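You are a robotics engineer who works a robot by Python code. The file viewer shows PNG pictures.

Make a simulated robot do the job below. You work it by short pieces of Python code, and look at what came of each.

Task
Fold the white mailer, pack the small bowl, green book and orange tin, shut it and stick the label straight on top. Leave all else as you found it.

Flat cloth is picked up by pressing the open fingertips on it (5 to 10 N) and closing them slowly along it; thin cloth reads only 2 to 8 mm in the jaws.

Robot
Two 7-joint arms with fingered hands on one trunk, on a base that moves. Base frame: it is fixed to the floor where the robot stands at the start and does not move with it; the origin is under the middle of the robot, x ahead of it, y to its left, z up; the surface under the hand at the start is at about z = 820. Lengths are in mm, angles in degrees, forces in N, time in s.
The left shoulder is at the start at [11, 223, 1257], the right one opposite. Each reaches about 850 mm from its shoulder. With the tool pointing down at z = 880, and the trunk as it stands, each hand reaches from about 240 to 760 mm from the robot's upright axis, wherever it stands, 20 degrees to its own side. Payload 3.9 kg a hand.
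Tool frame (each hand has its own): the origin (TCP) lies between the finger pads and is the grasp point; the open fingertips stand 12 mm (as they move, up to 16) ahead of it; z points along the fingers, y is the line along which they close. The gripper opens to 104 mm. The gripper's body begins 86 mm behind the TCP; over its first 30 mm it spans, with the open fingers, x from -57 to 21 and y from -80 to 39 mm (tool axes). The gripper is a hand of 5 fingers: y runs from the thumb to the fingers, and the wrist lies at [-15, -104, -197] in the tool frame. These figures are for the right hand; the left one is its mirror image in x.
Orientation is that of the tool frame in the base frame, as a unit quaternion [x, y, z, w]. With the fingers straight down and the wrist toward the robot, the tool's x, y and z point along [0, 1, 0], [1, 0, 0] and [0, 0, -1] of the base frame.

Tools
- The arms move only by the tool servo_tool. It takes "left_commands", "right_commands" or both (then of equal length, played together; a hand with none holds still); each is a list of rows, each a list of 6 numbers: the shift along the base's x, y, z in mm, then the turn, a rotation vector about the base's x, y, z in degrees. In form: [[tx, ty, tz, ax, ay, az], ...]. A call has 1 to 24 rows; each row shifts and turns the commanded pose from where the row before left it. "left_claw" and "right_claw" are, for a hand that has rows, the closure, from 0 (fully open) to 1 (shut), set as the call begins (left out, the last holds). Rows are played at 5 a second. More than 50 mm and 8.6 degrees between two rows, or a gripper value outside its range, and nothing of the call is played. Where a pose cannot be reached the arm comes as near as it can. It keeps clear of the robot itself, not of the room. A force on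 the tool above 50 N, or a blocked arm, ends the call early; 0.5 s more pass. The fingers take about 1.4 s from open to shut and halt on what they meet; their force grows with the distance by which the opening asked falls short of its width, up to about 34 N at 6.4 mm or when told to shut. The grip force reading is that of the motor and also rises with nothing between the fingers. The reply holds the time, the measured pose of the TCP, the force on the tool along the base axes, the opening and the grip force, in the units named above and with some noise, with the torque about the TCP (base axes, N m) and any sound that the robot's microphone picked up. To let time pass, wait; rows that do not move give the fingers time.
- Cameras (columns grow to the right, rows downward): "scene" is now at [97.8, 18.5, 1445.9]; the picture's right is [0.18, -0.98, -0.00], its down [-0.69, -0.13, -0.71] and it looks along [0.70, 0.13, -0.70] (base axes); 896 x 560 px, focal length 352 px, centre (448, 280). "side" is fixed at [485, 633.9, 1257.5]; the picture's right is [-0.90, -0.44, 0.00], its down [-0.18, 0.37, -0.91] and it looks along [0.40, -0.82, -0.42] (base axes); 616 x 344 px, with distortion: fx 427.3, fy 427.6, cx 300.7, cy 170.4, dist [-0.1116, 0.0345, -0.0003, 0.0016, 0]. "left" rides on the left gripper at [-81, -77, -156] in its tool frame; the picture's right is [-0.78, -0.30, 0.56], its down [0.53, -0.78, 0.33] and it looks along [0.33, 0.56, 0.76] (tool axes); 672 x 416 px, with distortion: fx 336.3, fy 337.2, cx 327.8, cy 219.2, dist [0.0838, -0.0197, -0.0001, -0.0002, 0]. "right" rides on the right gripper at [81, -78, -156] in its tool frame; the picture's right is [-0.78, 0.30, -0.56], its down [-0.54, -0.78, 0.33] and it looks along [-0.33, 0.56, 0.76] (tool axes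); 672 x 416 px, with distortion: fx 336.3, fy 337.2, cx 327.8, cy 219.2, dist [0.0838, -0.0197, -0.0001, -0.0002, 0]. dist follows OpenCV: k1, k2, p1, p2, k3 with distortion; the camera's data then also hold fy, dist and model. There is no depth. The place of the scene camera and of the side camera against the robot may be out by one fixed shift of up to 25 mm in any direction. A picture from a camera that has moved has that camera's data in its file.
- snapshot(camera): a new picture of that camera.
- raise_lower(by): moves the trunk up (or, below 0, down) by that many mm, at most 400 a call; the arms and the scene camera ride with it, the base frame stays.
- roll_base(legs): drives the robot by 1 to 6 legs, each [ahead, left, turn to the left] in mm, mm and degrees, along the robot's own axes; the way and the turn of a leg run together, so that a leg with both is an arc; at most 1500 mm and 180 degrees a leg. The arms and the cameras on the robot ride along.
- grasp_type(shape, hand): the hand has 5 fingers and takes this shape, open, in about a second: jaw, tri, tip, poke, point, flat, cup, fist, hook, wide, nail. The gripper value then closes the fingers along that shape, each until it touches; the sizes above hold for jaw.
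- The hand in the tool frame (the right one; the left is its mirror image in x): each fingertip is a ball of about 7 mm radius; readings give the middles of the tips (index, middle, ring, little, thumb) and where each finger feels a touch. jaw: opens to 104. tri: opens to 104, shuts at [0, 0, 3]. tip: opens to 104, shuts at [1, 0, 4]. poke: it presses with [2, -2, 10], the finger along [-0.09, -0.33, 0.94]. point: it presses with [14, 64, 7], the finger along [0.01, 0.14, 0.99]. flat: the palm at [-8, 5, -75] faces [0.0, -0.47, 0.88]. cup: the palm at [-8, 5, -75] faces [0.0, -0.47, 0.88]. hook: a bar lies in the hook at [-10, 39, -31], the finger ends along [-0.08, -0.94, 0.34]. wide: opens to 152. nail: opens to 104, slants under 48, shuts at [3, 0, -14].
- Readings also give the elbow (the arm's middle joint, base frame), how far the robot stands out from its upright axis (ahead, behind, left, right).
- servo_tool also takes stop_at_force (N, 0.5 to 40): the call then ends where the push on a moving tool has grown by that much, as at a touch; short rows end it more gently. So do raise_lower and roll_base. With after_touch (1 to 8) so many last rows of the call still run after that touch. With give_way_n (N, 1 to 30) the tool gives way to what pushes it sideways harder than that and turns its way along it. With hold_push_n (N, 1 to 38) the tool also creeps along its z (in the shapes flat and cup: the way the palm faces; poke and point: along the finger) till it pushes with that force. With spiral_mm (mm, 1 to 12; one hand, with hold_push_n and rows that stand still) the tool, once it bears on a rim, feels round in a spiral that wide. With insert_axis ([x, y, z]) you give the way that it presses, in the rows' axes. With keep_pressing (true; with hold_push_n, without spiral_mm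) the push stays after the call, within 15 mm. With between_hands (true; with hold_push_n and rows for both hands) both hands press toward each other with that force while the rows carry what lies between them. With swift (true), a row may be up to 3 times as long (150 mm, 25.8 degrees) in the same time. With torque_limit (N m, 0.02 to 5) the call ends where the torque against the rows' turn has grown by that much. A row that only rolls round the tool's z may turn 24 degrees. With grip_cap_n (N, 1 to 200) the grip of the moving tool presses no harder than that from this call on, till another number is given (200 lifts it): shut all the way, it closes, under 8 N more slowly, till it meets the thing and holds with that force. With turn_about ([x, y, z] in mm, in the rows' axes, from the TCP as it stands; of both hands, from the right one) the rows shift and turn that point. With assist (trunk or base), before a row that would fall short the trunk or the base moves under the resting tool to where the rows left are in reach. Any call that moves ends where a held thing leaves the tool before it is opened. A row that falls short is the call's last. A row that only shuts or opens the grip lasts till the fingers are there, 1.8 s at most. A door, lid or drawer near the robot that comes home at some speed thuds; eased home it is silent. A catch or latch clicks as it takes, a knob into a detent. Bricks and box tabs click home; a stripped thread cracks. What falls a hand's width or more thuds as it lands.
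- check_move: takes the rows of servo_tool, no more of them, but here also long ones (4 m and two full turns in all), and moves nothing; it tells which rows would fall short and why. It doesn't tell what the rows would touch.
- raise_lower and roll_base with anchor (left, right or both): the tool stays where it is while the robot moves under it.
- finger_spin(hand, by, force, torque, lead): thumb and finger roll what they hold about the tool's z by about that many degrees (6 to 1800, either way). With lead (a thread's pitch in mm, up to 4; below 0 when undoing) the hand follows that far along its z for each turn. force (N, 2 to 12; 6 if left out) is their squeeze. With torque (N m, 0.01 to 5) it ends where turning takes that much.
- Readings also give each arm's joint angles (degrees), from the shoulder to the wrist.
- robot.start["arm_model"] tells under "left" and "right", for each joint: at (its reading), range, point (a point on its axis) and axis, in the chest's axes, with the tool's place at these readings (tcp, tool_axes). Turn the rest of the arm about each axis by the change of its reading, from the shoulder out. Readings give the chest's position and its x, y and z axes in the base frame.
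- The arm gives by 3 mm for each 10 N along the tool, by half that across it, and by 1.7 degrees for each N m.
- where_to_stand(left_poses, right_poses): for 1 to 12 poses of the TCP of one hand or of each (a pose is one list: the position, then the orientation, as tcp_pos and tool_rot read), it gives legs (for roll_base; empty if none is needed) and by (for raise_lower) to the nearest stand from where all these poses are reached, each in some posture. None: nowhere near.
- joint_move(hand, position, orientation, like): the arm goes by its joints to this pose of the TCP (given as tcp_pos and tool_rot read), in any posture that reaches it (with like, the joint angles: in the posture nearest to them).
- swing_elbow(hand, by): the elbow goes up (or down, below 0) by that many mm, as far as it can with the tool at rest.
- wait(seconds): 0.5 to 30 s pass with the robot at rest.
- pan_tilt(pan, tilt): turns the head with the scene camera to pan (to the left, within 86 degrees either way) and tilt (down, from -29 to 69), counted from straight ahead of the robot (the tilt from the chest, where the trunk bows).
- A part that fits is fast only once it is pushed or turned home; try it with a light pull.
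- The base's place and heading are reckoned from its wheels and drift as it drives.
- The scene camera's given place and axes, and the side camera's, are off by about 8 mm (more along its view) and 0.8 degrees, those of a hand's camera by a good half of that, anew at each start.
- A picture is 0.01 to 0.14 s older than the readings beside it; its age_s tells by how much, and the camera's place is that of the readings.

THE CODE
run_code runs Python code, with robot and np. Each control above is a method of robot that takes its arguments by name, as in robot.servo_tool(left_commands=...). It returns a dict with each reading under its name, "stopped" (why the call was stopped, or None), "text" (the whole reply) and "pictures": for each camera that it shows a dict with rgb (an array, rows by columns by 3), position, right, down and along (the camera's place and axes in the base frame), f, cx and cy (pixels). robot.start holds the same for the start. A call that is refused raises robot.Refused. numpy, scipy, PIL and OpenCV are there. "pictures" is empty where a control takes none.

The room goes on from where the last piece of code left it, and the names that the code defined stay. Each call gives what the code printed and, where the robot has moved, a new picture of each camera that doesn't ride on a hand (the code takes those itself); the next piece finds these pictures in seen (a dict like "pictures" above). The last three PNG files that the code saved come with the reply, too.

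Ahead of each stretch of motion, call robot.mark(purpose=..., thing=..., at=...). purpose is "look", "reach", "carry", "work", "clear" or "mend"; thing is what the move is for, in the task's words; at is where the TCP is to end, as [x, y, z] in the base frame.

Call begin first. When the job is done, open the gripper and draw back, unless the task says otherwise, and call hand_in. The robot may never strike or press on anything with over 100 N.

Request:
begin()

```text
The code runs in /workdir/runs/start0.
time: 0.0
left_tcp_pos: [546.6, 213.8, 941.8]
left_tool_rot: [0.707, 0.708, -0.001, -0.001]
left_contact_force: [0.2, 0.6, 0.3]
left_moment: [-0.01, -0.02, 0.0]
left_gripper_width: 103.6
left_grip_force: 0.0
left_shape: jaw
left_fingertips: [[-6.2, 58.2, 3.2], [10.5, 59.4, 3.3], [28.1, 60.0, -0.4], [43.0, 57.5, -19.7], [-0.5, -59.1, 2.2]]
left_joint angles: [31.5, 19.0, -18.1, 97.6, 16.2, -86.1, 19.6]
left_elbow: [190.5, 323.3, 1002.5]
right_tcp_pos: [442.2, -242.9, 948.9]
right_tool_rot: [0.707, 0.707, -0.001, 0.0]
right_contact_force: [-0.1, -0.1, 0.1]
right_moment: [0.01, -0.01, 0.0]
right_gripper_width: 103.5
right_grip_force: 0.2
right_shape: jaw
right_fingertips: [[5.5, 57.6, 2.7], [-11.8, 59.2, 3.9], [-28.1, 58.3, 0.2], [-43.2, 57.2, -18.6], [-0.2, -59.4, 1.5]]
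right_joint angles: [66.7, 62.5, -84.1, 121.1, 38.5, -66.1, 68.8]
right_elbow: [165.0, -505.7, 1192.0]
trunk travel left (down, up): [-371.0, 21.0]
robot x, y, heading: [-1.8, 0.5, 0.2]
stands out: [622.0, 318.0, 393.0, 573.0]
chest position: [-28.5, -1.8, 1256.5]
chest axes: [[1.0, 0.0, -0.0034], [0.0, 1.0, 0.0007], [0.0034, -0.0007, 1.0]]
head pan, tilt: [10.5, 44.6]
at 0 s; pictures: scene, side
```

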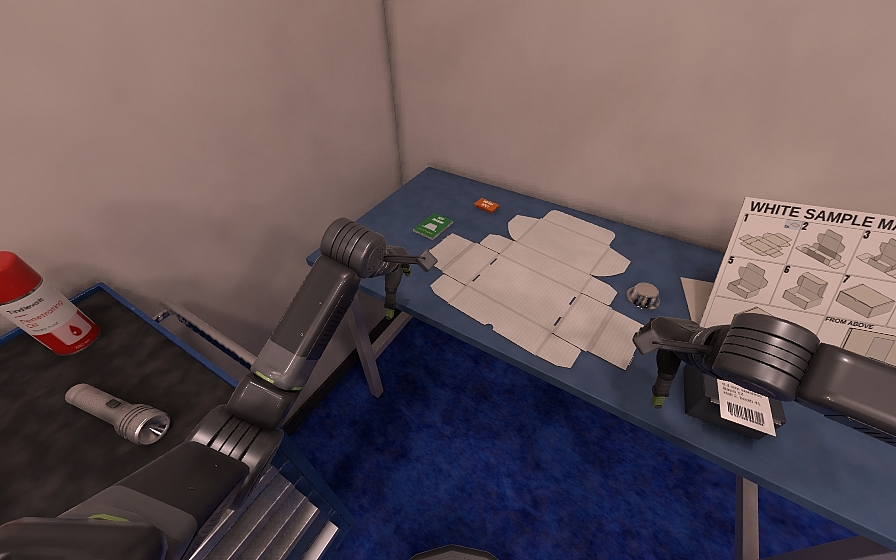

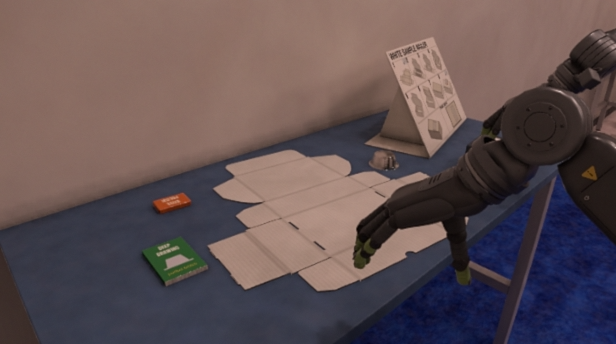

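```python
import numpy as np, cv2, json
from PIL import Image
print(robot.start.keys())
print(robot.start['text'])
print(robot.start['arm_model'])
P={}
for c in ['scene','side','left','right']:
    r=robot.snapshot(camera=c)
    p=r['pictures'][c]; P[c]=p
    print(c,{k:v for k,v in p.items() if k!='rgb'})
    Image.fromarray(p['rgb']).save(f'{c}0.png')
def up(p,box,s,name):
    im=Image.fromarray(p['rgb']).crop(box); im=im.resize((int(im.width*s),int(im.height*s)),Image.LANCZOS); im.save(name)
up(P['scene'],(680,170,896,460),4,'a.png')
up(P['left'],(0,0,672,416),2,'b.png')
up(P['right'],(0,0,672,416),2,'c.png')
```

```text
dict_keys(['stopped', 'text', 'time', 'left_tcp_pos', 'left_tool_rot', 'left_contact_force', 'left_moment', 'left_gripper_width', 'left_grip_force', 'left_shape', 'left_fingertips', 'left_joint angles', 'left_elbow', 'right_tcp_pos', 'right_tool_rot', 'right_contact_force', 'right_moment', 'right_gripper_width', 'right_grip_force', 'right_shape', 'right_fingertips', 'right_joint angles', 'right_elbow', 'trunk travel left (down, up)', 'robot x, y, heading', 'stands out', 'chest position', 'chest axes', 'head pan, tilt', 'pictures', 'arm_model'])
time: 0.0
left_tcp_pos: [546.6, 213.8, 941.8]
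left_tool_rot: [0.707, 0.708, -0.001, -0.001]
left_contact_force: [0.2, 0.6, 0.3]
left_moment: [-0.01, -0.02, 0.0]
left_gripper_width: 103.6
left_grip_force: 0.0
left_shape: jaw
left_fingertips: [[-6.2, 58.2, 3.2], [10.5, 59.4, 3.3], [28.1, 60.0, -0.4], [43.0, 57.5, -19.7], [-0.5, -59.1, 2.2]]
left_joint angles: [31.5, 19.0, -18.1, 97.6, 16.2, -86.1, 19.6]
left_elbow: [190.5, 323.3, 1002.5]
right_tcp_pos: [442.2, -242.9, 948.9]
right_tool_rot: [0.707, 0.707, -0.001, 0.0]
right_contact_force: [-0.1, -0.1, 0.1]
right_moment: [0.01, -0.01, 0.0]
right_gripper_width: 103.5
right_grip_force: 0.2
right_shape: jaw
right_fingertips: [[5.5, 57.6, 2.7], [-11.8, 59.2, 3.9], [-28.1, 58.3, 0.2], [-43.2, 57.2, -18.6], [-0.2, -59.4, 1.5]]
right_joint angles: [66.7, 62.5, -84.1, 121.1, 38.5, -66.1, 68.8]
right_elbow: [165.0, -505.7, 1192.0]
trunk travel left (down, up): [-371.0, 21.0]
robot x, y, heading: [-1.8, 0.5, 0.2]
stands out: [622.0, 318.0, 393.0, 573.0]
chest position: [-28.5, -1.8, 1256.5]
chest axes: [[1.0, 0.0, -0.0034], [0.0, 1.0, 0.0007], [0.0034, -0.0007, 1.0]]
head pan, tilt: [10.5, 44.6]
{'left': {'at': [31.5, 19.04, -18.14, 97.59, 16.19, -86.13, 19.63], 'range': [[-66.0, 170.0], [-23.0, 147.0], [-147.0, 147.0], [2.0, 144.0], [-164.0, 164.0], [-115.0, 115.0], [-172.0, 172.0]], 'point': [[38.6, 154.4, 0.5], [38.6, 223.9, 0.5], [87.2, 255.9, -78.7], [218.0, 324.7, -255.2], [306.5, 298.0, -220.4], [468.9, 229.3, -114.7], [502.1, 229.2, -158.5]], 'axis': [[0.0, -1.0, 0.0007], [0.852, 0.0003, 0.5235], [-0.4949, -0.3258, 0.8056], [-0.103, -0.8986, -0.4266], [-0.79, 0.3345, -0.5139], [-0.2674, -0.9421, -0.2022], [-0.6039, 0.0003, 0.7971]], 'slides': [False, False, False, False, False, False, False], 'tcp': [573.9, 214.2, -311.7], 'tool_axes': [[-0.0004, 1.0, -0.0007], [1.0, 0.0004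, 0.0026], [0.0026, -0.0007, -1.0]]}, 'right': {'at': [66.67, 62.48, -84.13, 121.14, 38.55, -66.1, 68.83], 'range': [[-66.0, 170.0], [-23.0, 147.0], [-147.0, 147.0], [2.0, 144.0], [-164.0, 164.0], [-115.0, 115.0], [-172.0, 172.0]], 'point': [[38.6, -152.7, 0.7], [38.6, -222.2, 0.8], [80.3, -309.4, -17.1], [194.7, -503.6, -63.9], [260.0, -431.6, -81.7], [364.6, -256.4, -107.2], [397.8, -256.4, -151.0]], 'axis': [[0.0, -1.0, 0.0007], [-0.395, -0.0006, -0.9187], [0.4245, -0.8869, -0.182], [0.3097, -0.0466, 0.9497], [0.5086, 0.852, -0.124], [0.7428, -0.3614, 0.5636], [0.6041, -0.0011, -0.7969]], 'slides': [False, False, False, False, False, False, False], 'tcp': [469.6, -241.6, -304.2], 'tool_axes': [[0.0009, 1.0, -0.0007], [1.0, -0.0009, 0.0029], [0.0029, -0.0007, -1.0]]}}
scene {'position': array([  97.8,   18.5, 1445.9]), 'right': array([ 0.1816, -0.9834, -0.0013]), 'down': array([-0.6927, -0.127 , -0.7099]), 'along': array([ 0.698 ,  0.1298, -0.7043]), 'f': 351.7, 'cx': 448.0, 'cy': 280.0, 'age_s': 0.027}
side {'position': array([ 485. ,  633.9, 1257.5]), 'right': array([-0.897, -0.442,  0.   ]), 'down': array([-0.1839,  0.3732, -0.9094]), 'along': array([ 0.4019, -0.8157, -0.416 ]), 'f': 427.3, 'cx': 300.7, 'cy': 170.4, 'fy': 427.6, 'dist': array([-0.1116,  0.0345, -0.0003,  0.0016,  0.    ]), 'model': 'radial', 'age_s': 0.048}
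left {'position': array([ 469.3,  131.2, 1098.6]), 'right': array([-0.298 , -0.7748, -0.5576]), 'down': array([-0.7774,  0.536 , -0.3292]), 'along': array([ 0.5539,  0.3353, -0.7621]), 'f': 336.3, 'cx': 327.8, 'cy': 219.2, 'fy': 337.2, 'dist': array([ 0.0838, -0.0197, -0.0001, -0.0002,  0.    ]), 'model': 'radial', 'age_s': 0.025}
right {'position': array([ 365.9, -162. , 1104.8]), 'right': array([ 0.2952, -0.7771,  0.5558]), 'down': array([-0.778 , -0.5333, -0.3324]), 'along': array([ 0.5546, -0.3342, -0.7621]), 'f': 336.3, 'cx': 327.8, 'cy': 219.2, 'fy': 337.2, 'dist': array([ 0.0838, -0.0197, -0.0001, -0.0002,  0.    ]), 'model': 'radial', 'age_s': 0.029}
at 0 s; pictures: a.png, b.png, c.png
```

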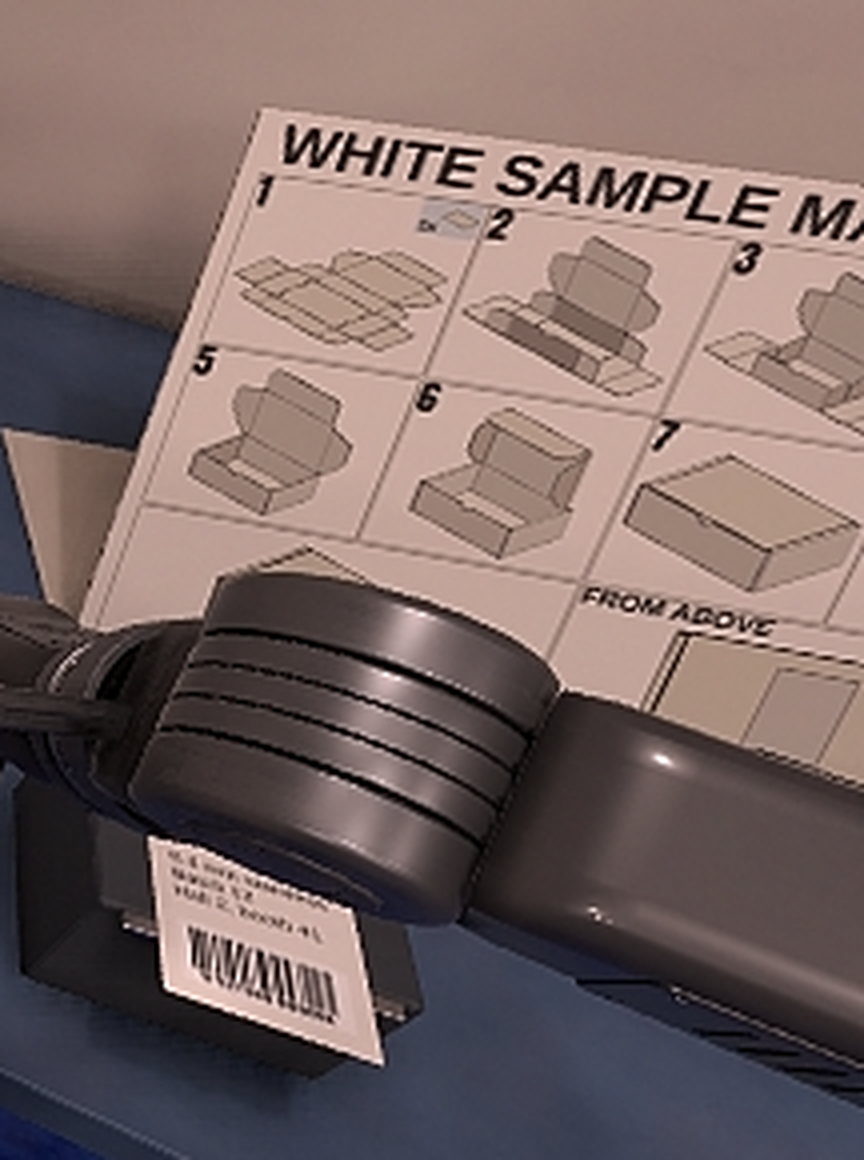

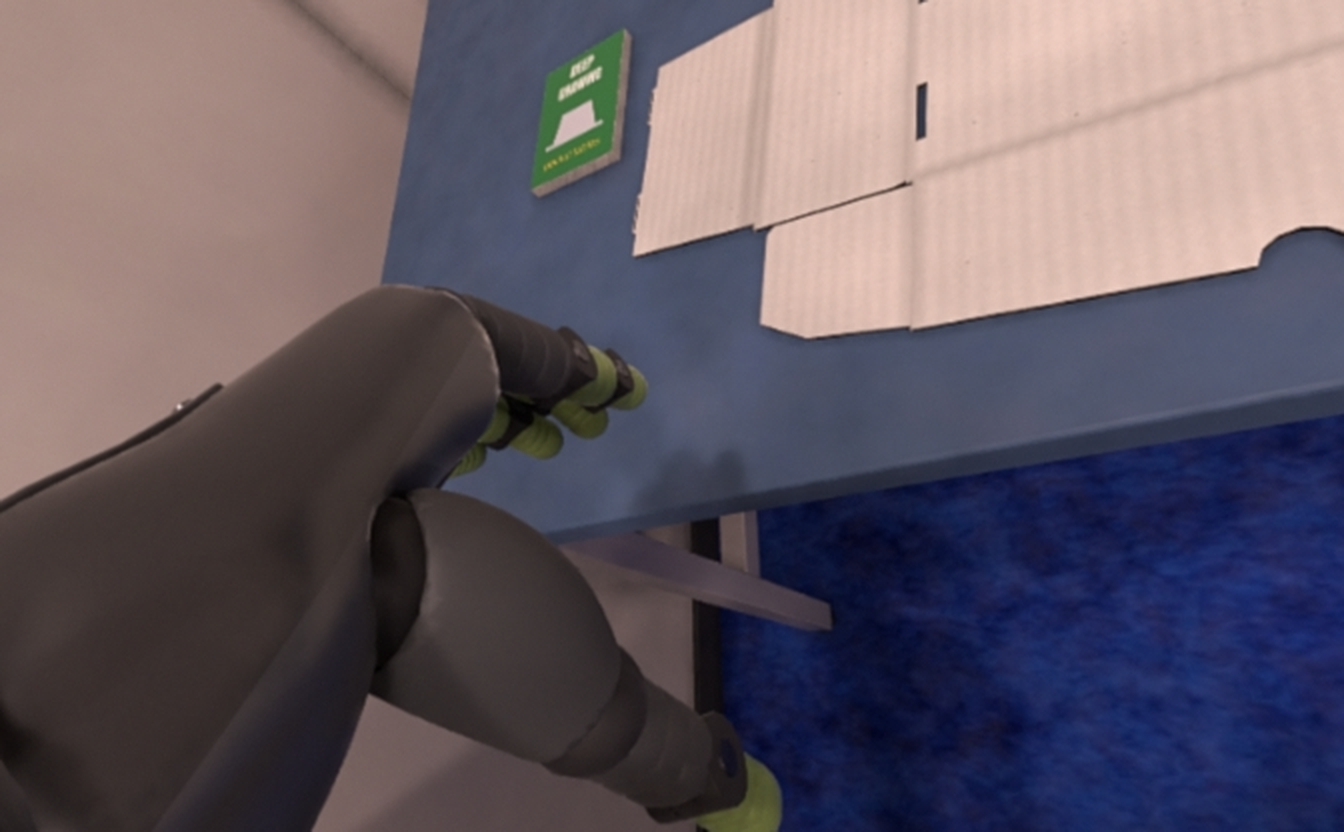

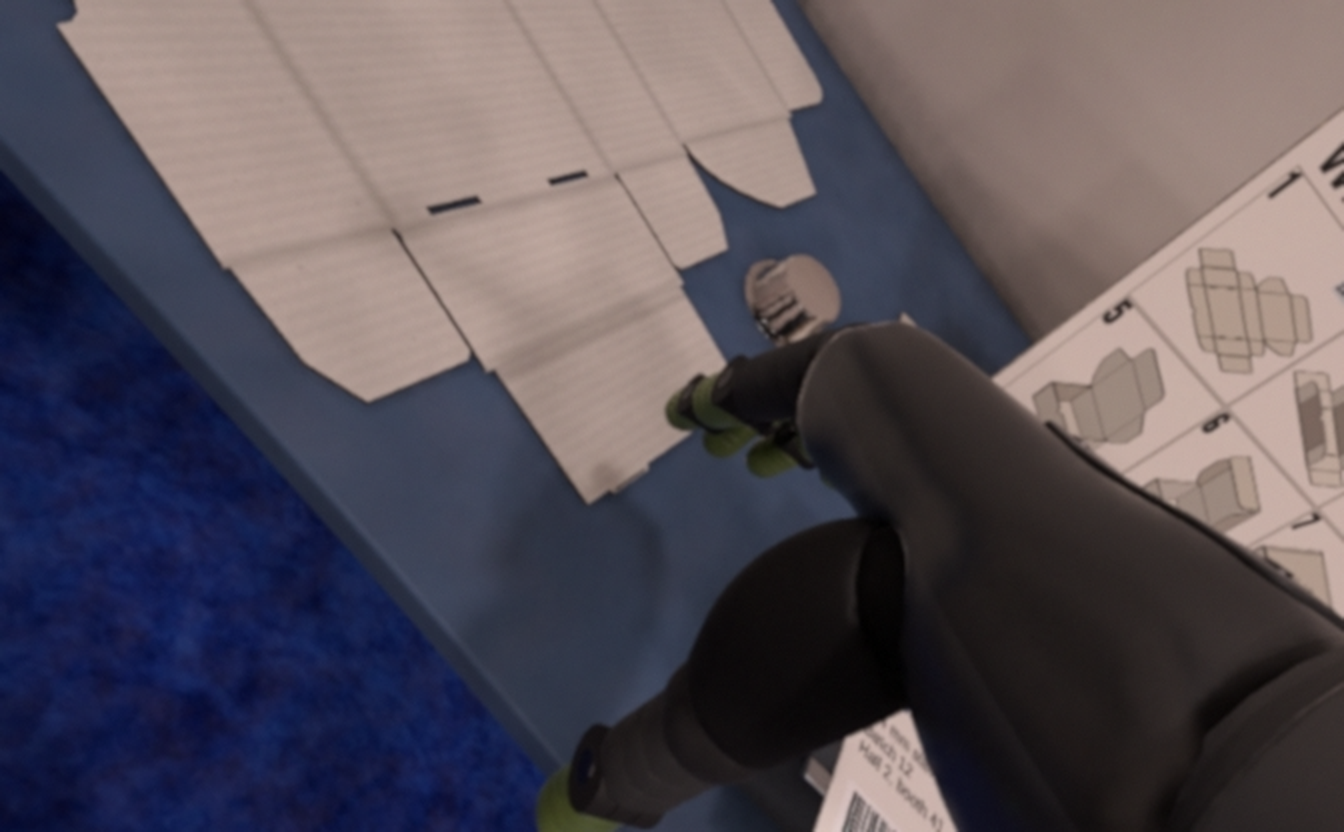

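```python
from scipy.spatial.transform import Rotation as Rot
def cam_mats(p):
    R=np.array([p['right'],p['down'],p['along']],float)
    K=np.array([[p['f'],0,p['cx']],[0,p.get('fy',p['f']),p['cy']],[0,0,1]],float)
    d=np.array(p.get('dist',np.zeros(5)),float)
    return R,np.array(p['position'],float),K,d
def proj(p,X):
    R,t,K,d=cam_mats(p); X=np.asarray(X,float); sh=X.shape[:-1]
    c=(X.reshape(-1,3)-t)@R.T
    x=c[:,0]/c[:,2]; y=c[:,1]/c[:,2]; r2=x*x+y*y
    k1,k2,p1,p2,k3=d
    f=1+k1*r2+k2*r2**2+k3*r2**3
    xd=x*f+2*p1*x*y+p2*(r2+2*x*x); yd=y*f+p1*(r2+2*y*y)+2*p2*x*y
    uv=np.stack([K[0,0]*xd+K[0,2],K[1,1]*yd+K[1,2]],-1)
    bad=(c[:,2]<=0)|((r2>2.2)&(abs(k1)>0))
    uv[bad]=-1e4
    return uv.reshape(sh+(2,))
def ray(p,uv):
    R,t,K,d=cam_mats(p)
    n=cv2.undistortPoints(np.array(uv,float).reshape(-1,1,2),K,d).reshape(-1,2)
    v=np.c_[n,np.ones(len(n))]@R
    return t,v/np.linalg.norm(v,axis=1,keepdims=True)
def onz(p,uv,z):
    t,v=ray(p,uv); s=(z-t[2])/v[:,2]; return t+v*s[:,None]
def tri(obs):
    A=np.zeros((3,3));b=np.zeros(3);L=[]
    for p,uv in obs:
        t,v=ray(p,uv);v=v[0];M=np.eye(3)-np.outer(v,v);A+=M;b+=M@t;L.append((t,M))
    X=np.linalg.solve(A,b); return X,[round(float(np.linalg.norm(M@(X-t))),1) for t,M in L]
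def ortho(p,z,xr,yr,s,name=None,grid=50,gain=1.0):
    xs=np.arange(xr[1],xr[0],-1/s); ys=np.arange(yr[1],yr[0],-1/s)
    X,Y=np.meshgrid(xs,ys,indexing='ij')
    uv=proj(p,np.stack([X,Y,np.full_like(X,z)],-1)).astype(np.float32)
    im=cv2.remap(p['rgb'],uv[...,0],uv[...,1],cv2.INTER_CUBIC)
    im=np.clip(im*gain,0,255).astype(np.uint8)
    if grid:
        for x in np.arange(np.ceil(xr[0]/grid)*grid,xr[1],grid):
            r=int(round((xr[1]-x)*s)); cv2.putText(im,str(int(x)),(2,r),0,0.4,(255,255,0),1)
            for y in np.arange(np.ceil(yr[0]/grid)*grid,yr[1],grid):
                c=int(round((yr[1]-y)*s)); cv2.drawMarker(im,(c,r),(0,255,255),cv2.MARKER_CROSS,7,1)
        for y in np.arange(np.ceil(yr[0]/grid)*grid,yr[1],grid):
            c=int(round((yr[1]-y)*s)); cv2.putText(im,str(int(y)),(c-10,12),0,0.4,(255,255,0),1)
    if name: Image.fromarray(im).save(name)
    return im
ortho(P['scene'],820,(350,1050),(-500,500),1.5,'a.png',gain=1.3)
ortho(P['side'],820,(350,1050),(-500,500),1.5,'b.png',gain=1.3)
up(P['scene'],(400,160,720,400),5,'c.png')
```

```text
at 0 s; pictures: a.png, b.png, c.png
```

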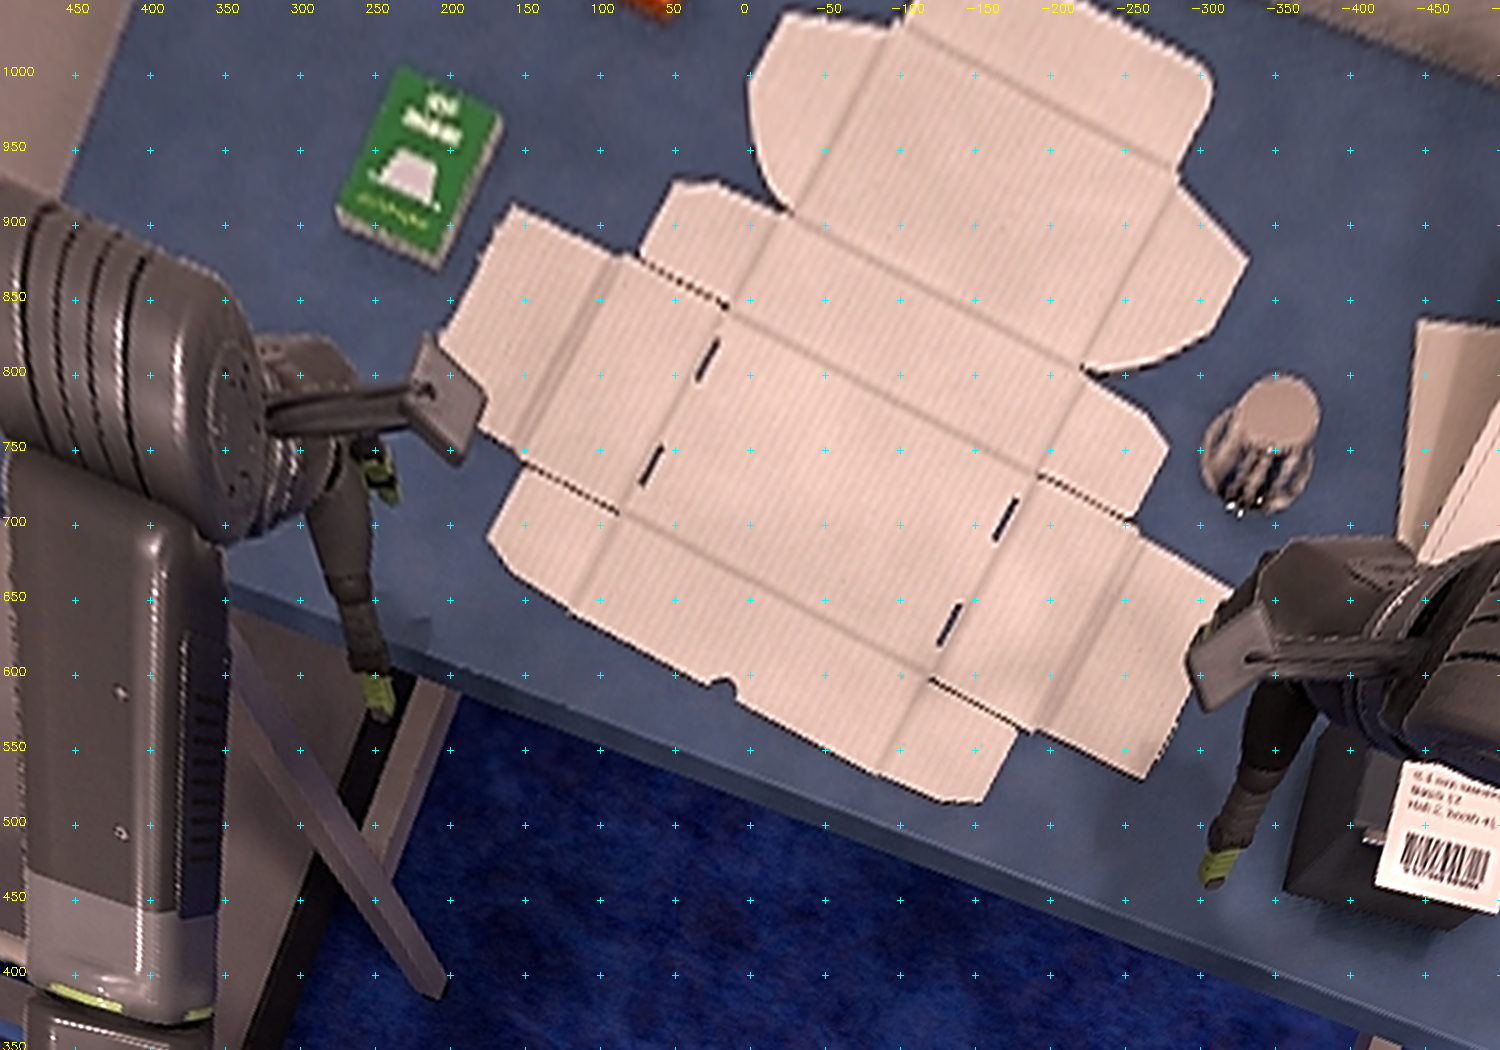

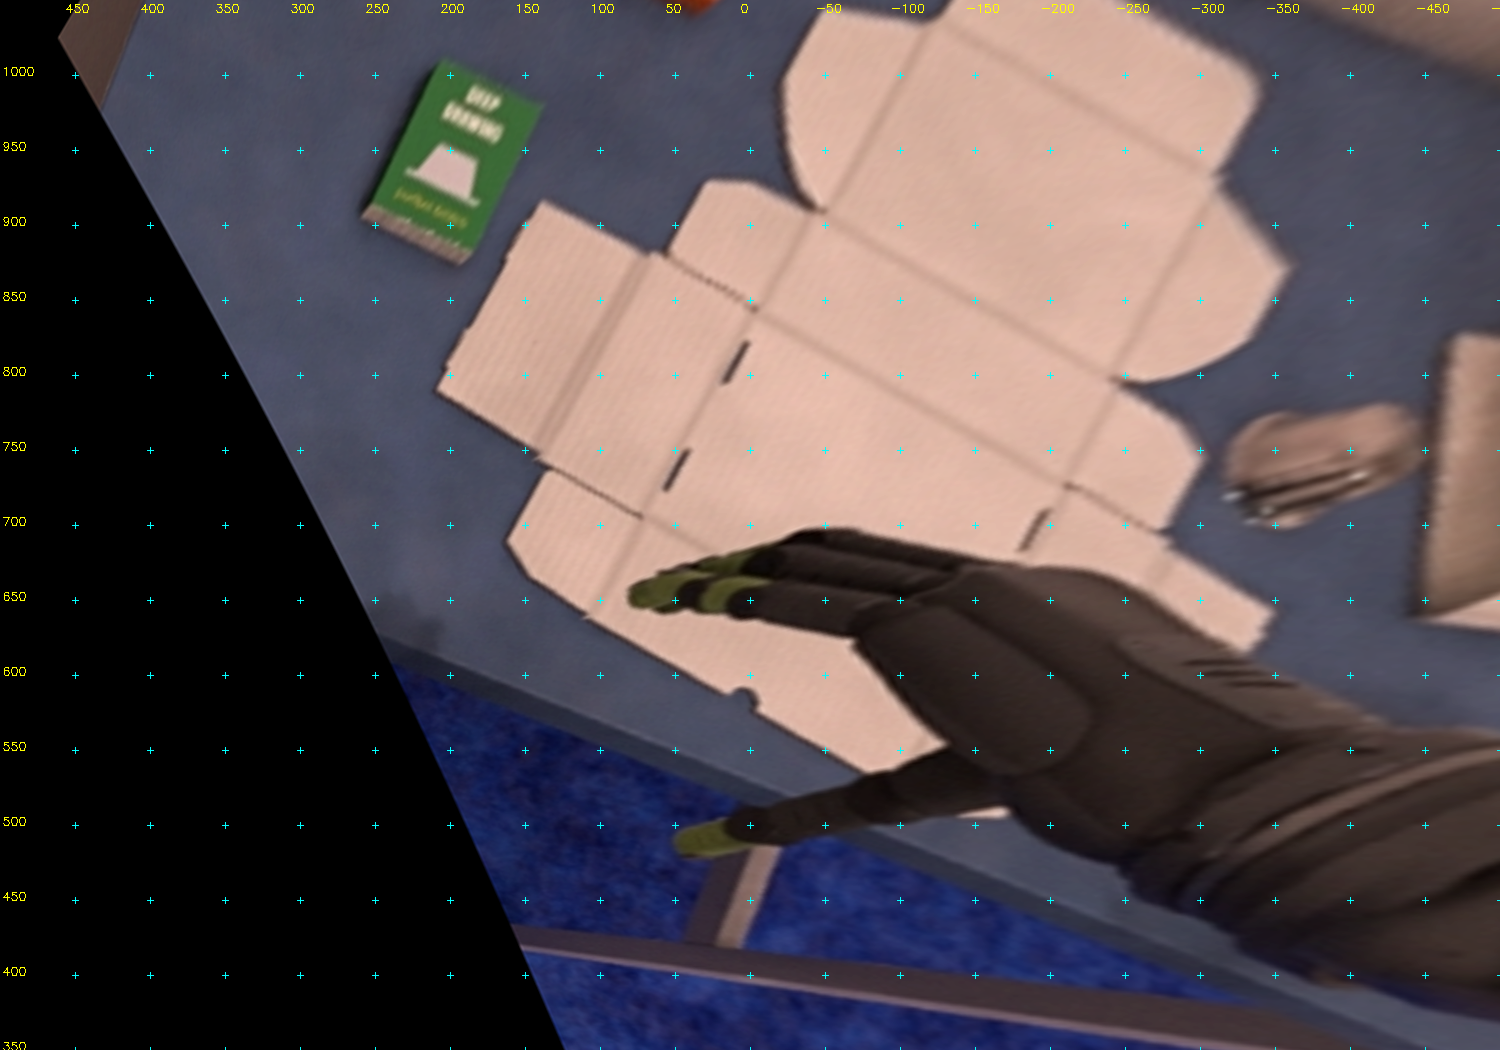

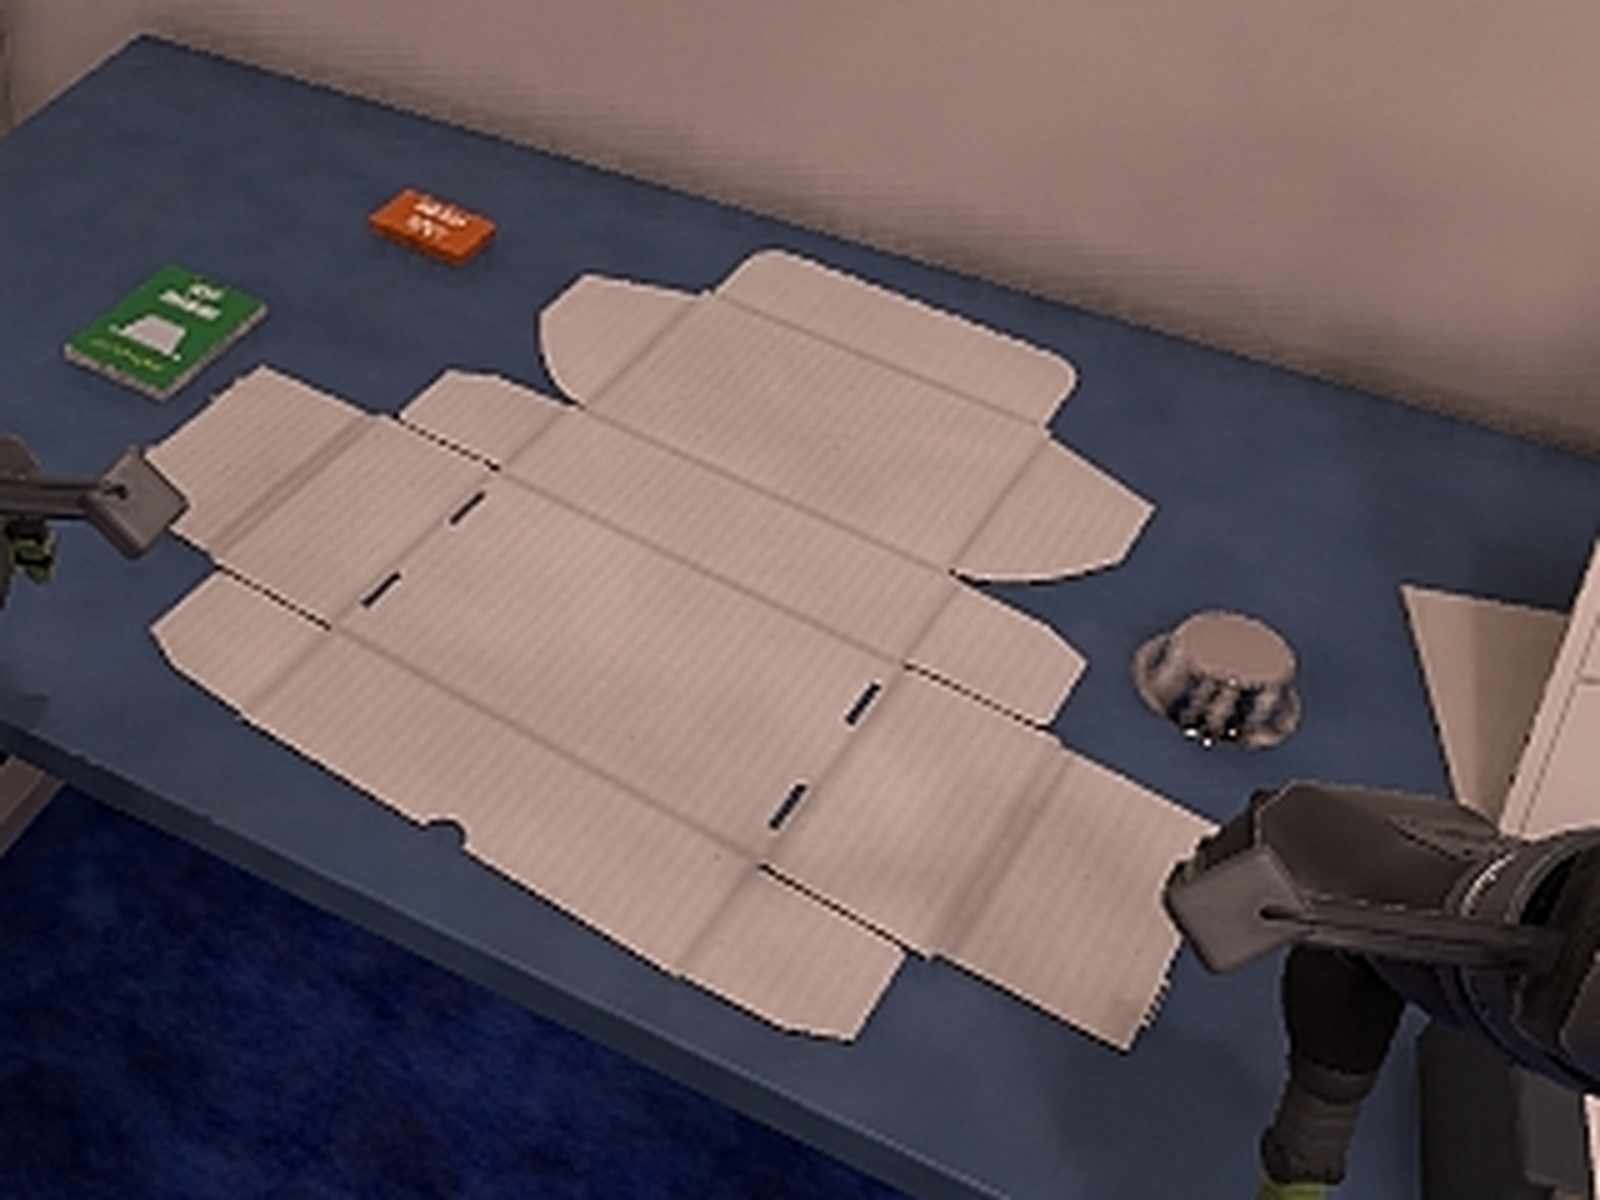

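```python
def up(p,box,s,name=None,gain=1.0,gamma=1.0,tick=None):
    a=p['rgb'].astype(float)/255
    a=np.clip((a*gain)**gamma,0,1)
    im=Image.fromarray((a*255).astype(np.uint8)).crop(box); im=im.resize((int(im.width*s),int(im.height*s)),Image.BICUBIC)
    im=np.array(im)
    if tick:
        for u in range(int(np.ceil(box[0]/tick)*tick),box[2],tick):
            c=int((u-box[0]+0.5)*s); cv2.line(im,(c,0),(c,8),(255,255,0),1); cv2.putText(im,str(u),(c-12,20),0,0.4,(255,255,0),1)
        for v in range(int(np.ceil(box[1]/tick)*tick),box[3],tick):
            c=int((v-box[1]+0.5)*s); cv2.line(im,(0,c),(8,c),(255,255,0),1); cv2.putText(im,str(v),(10,c+4),0,0.4,(255,255,0),1)
    if name: Image.fromarray(im).save(name)
    return im
up(P['scene'],(0,230,520,560),3,'a.png',gamma=0.6,tick=20)
up(P['side'],(340,20,500,180),7,'b.png',gamma=0.8,tick=20)
up(P['side'],(120,130,480,310),4.5,'c.png',gamma=0.8,tick=20)
```

```text
at 0 s; pictures: a.png, b.png, c.png
```

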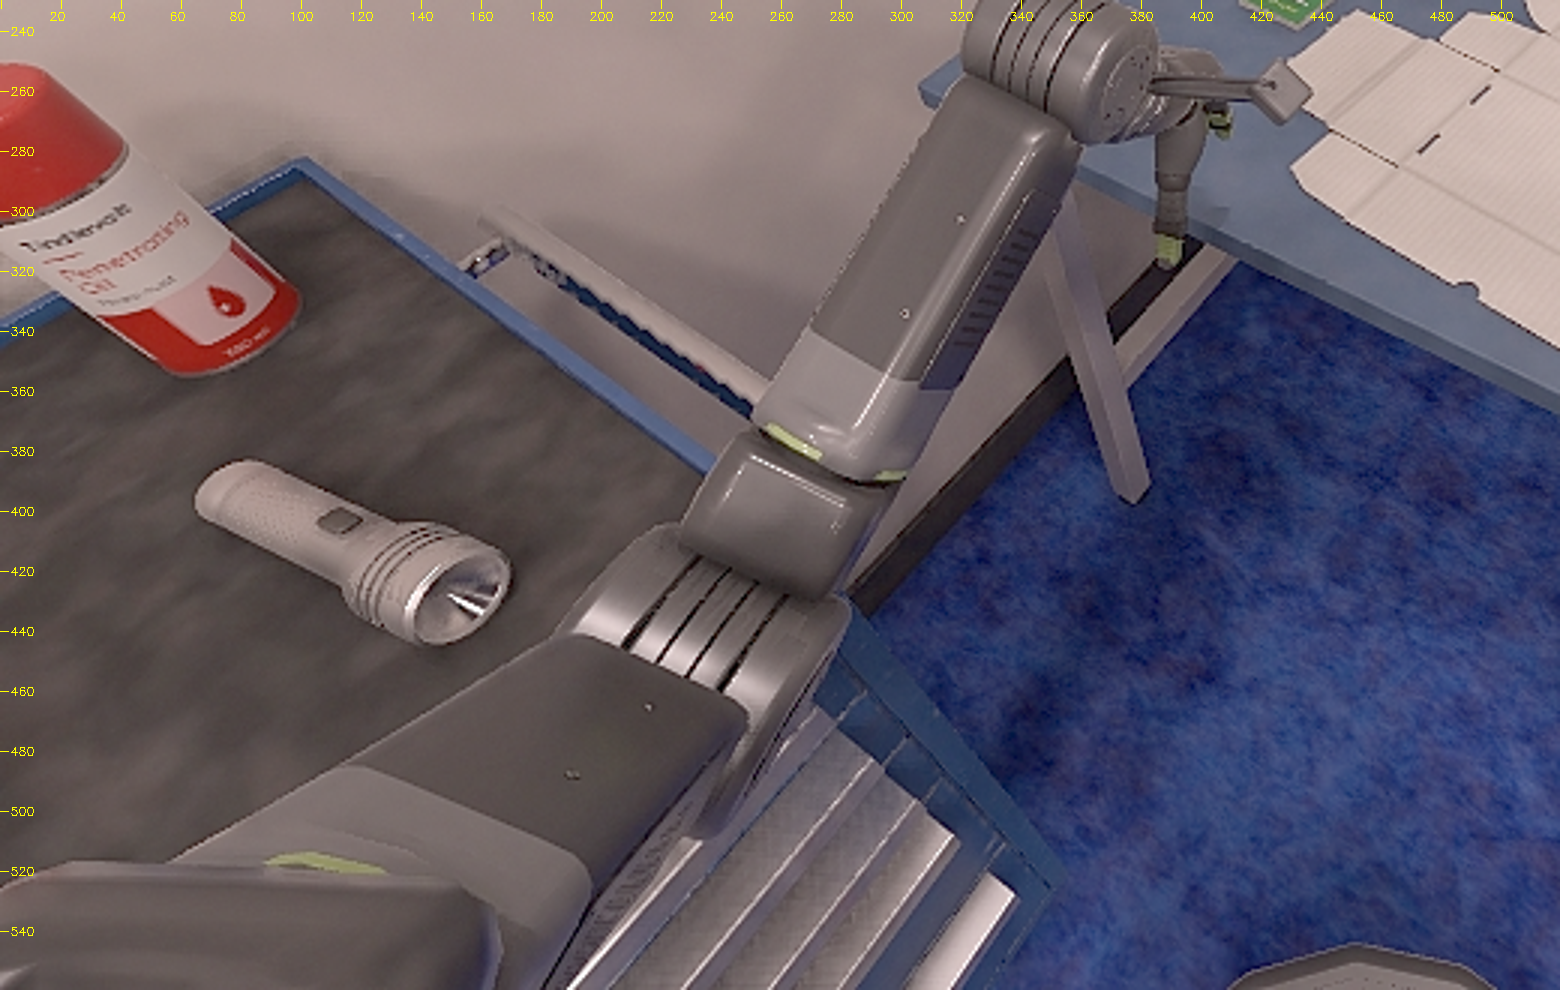

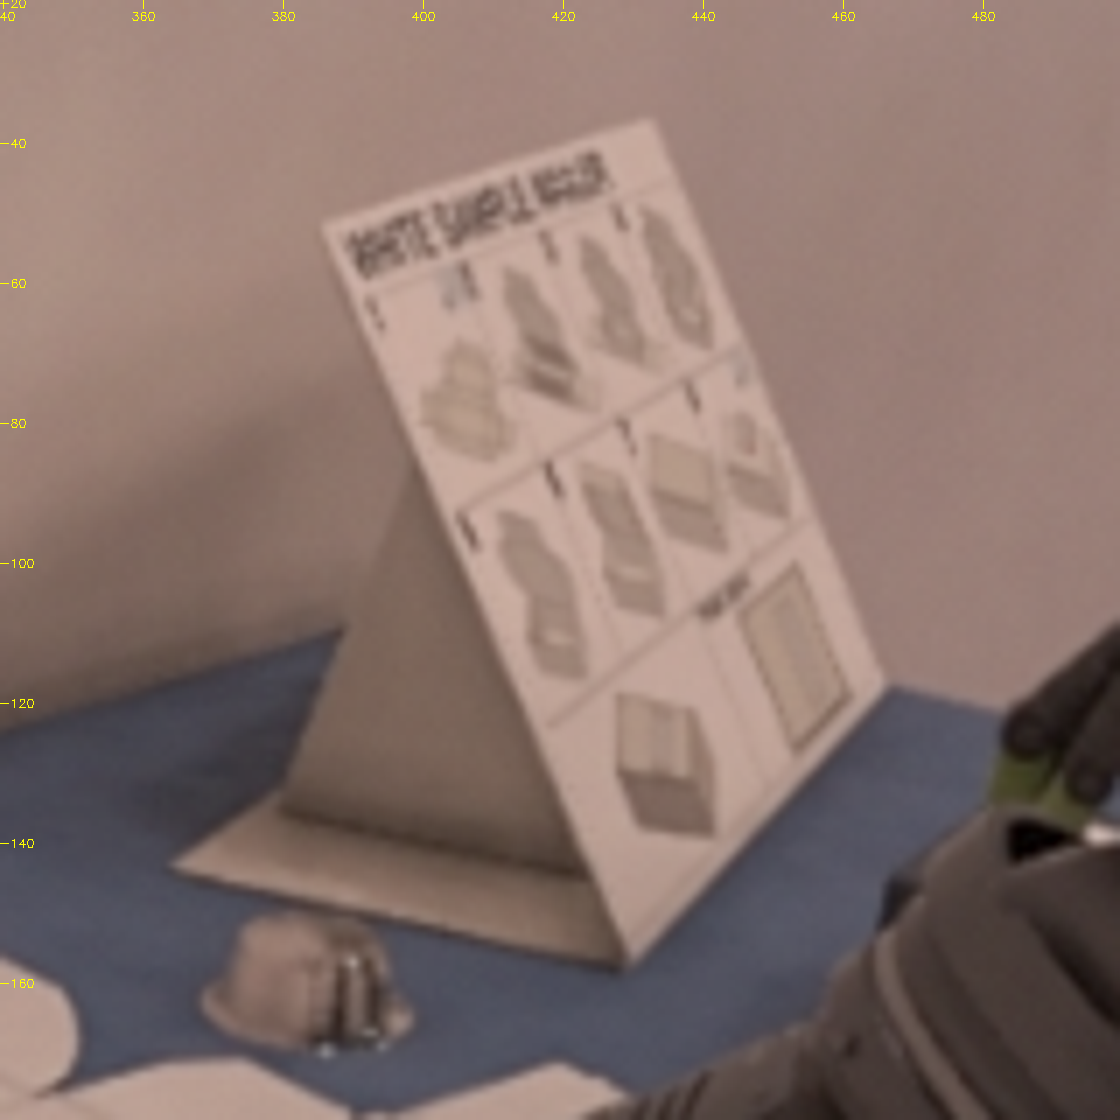

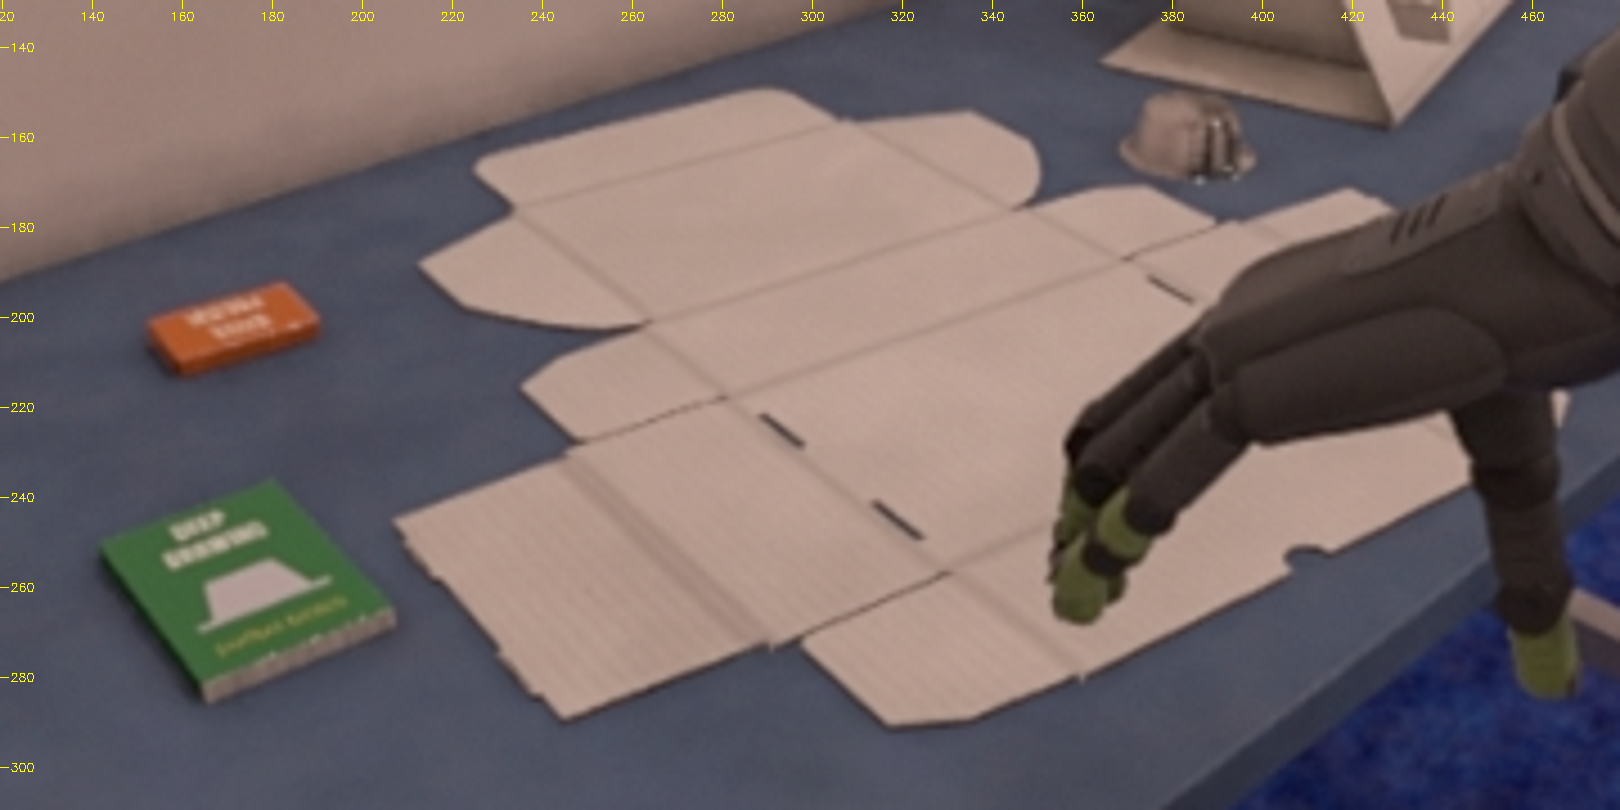

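```python
def avg(cam,n=6):
    ps=[robot.snapshot(camera=cam)['pictures'][cam] for i in range(n)]
    p=dict(ps[-1]); p['rgb']=np.mean([q['rgb'].astype(float) for q in ps],0).round().astype(np.uint8)
    for k in ['position','right','down','along']: p[k]=np.mean([q[k] for q in ps],0)
    return p
for c in P: P[c]=avg(c)
print(robot.snapshot(camera='scene')['text'])
up(P['left'],(300,0,672,190),4.3,'a.png',tick=20)
up(P['right'],(10,0,430,270),3.8,'b.png',tick=20,gain=1.2)
up(P['scene'],(420,200,660,380),6.6,'c.png',tick=20,gain=1.2)
```

```text
taken
at 0 s; pictures: a.png, b.png, c.png
```

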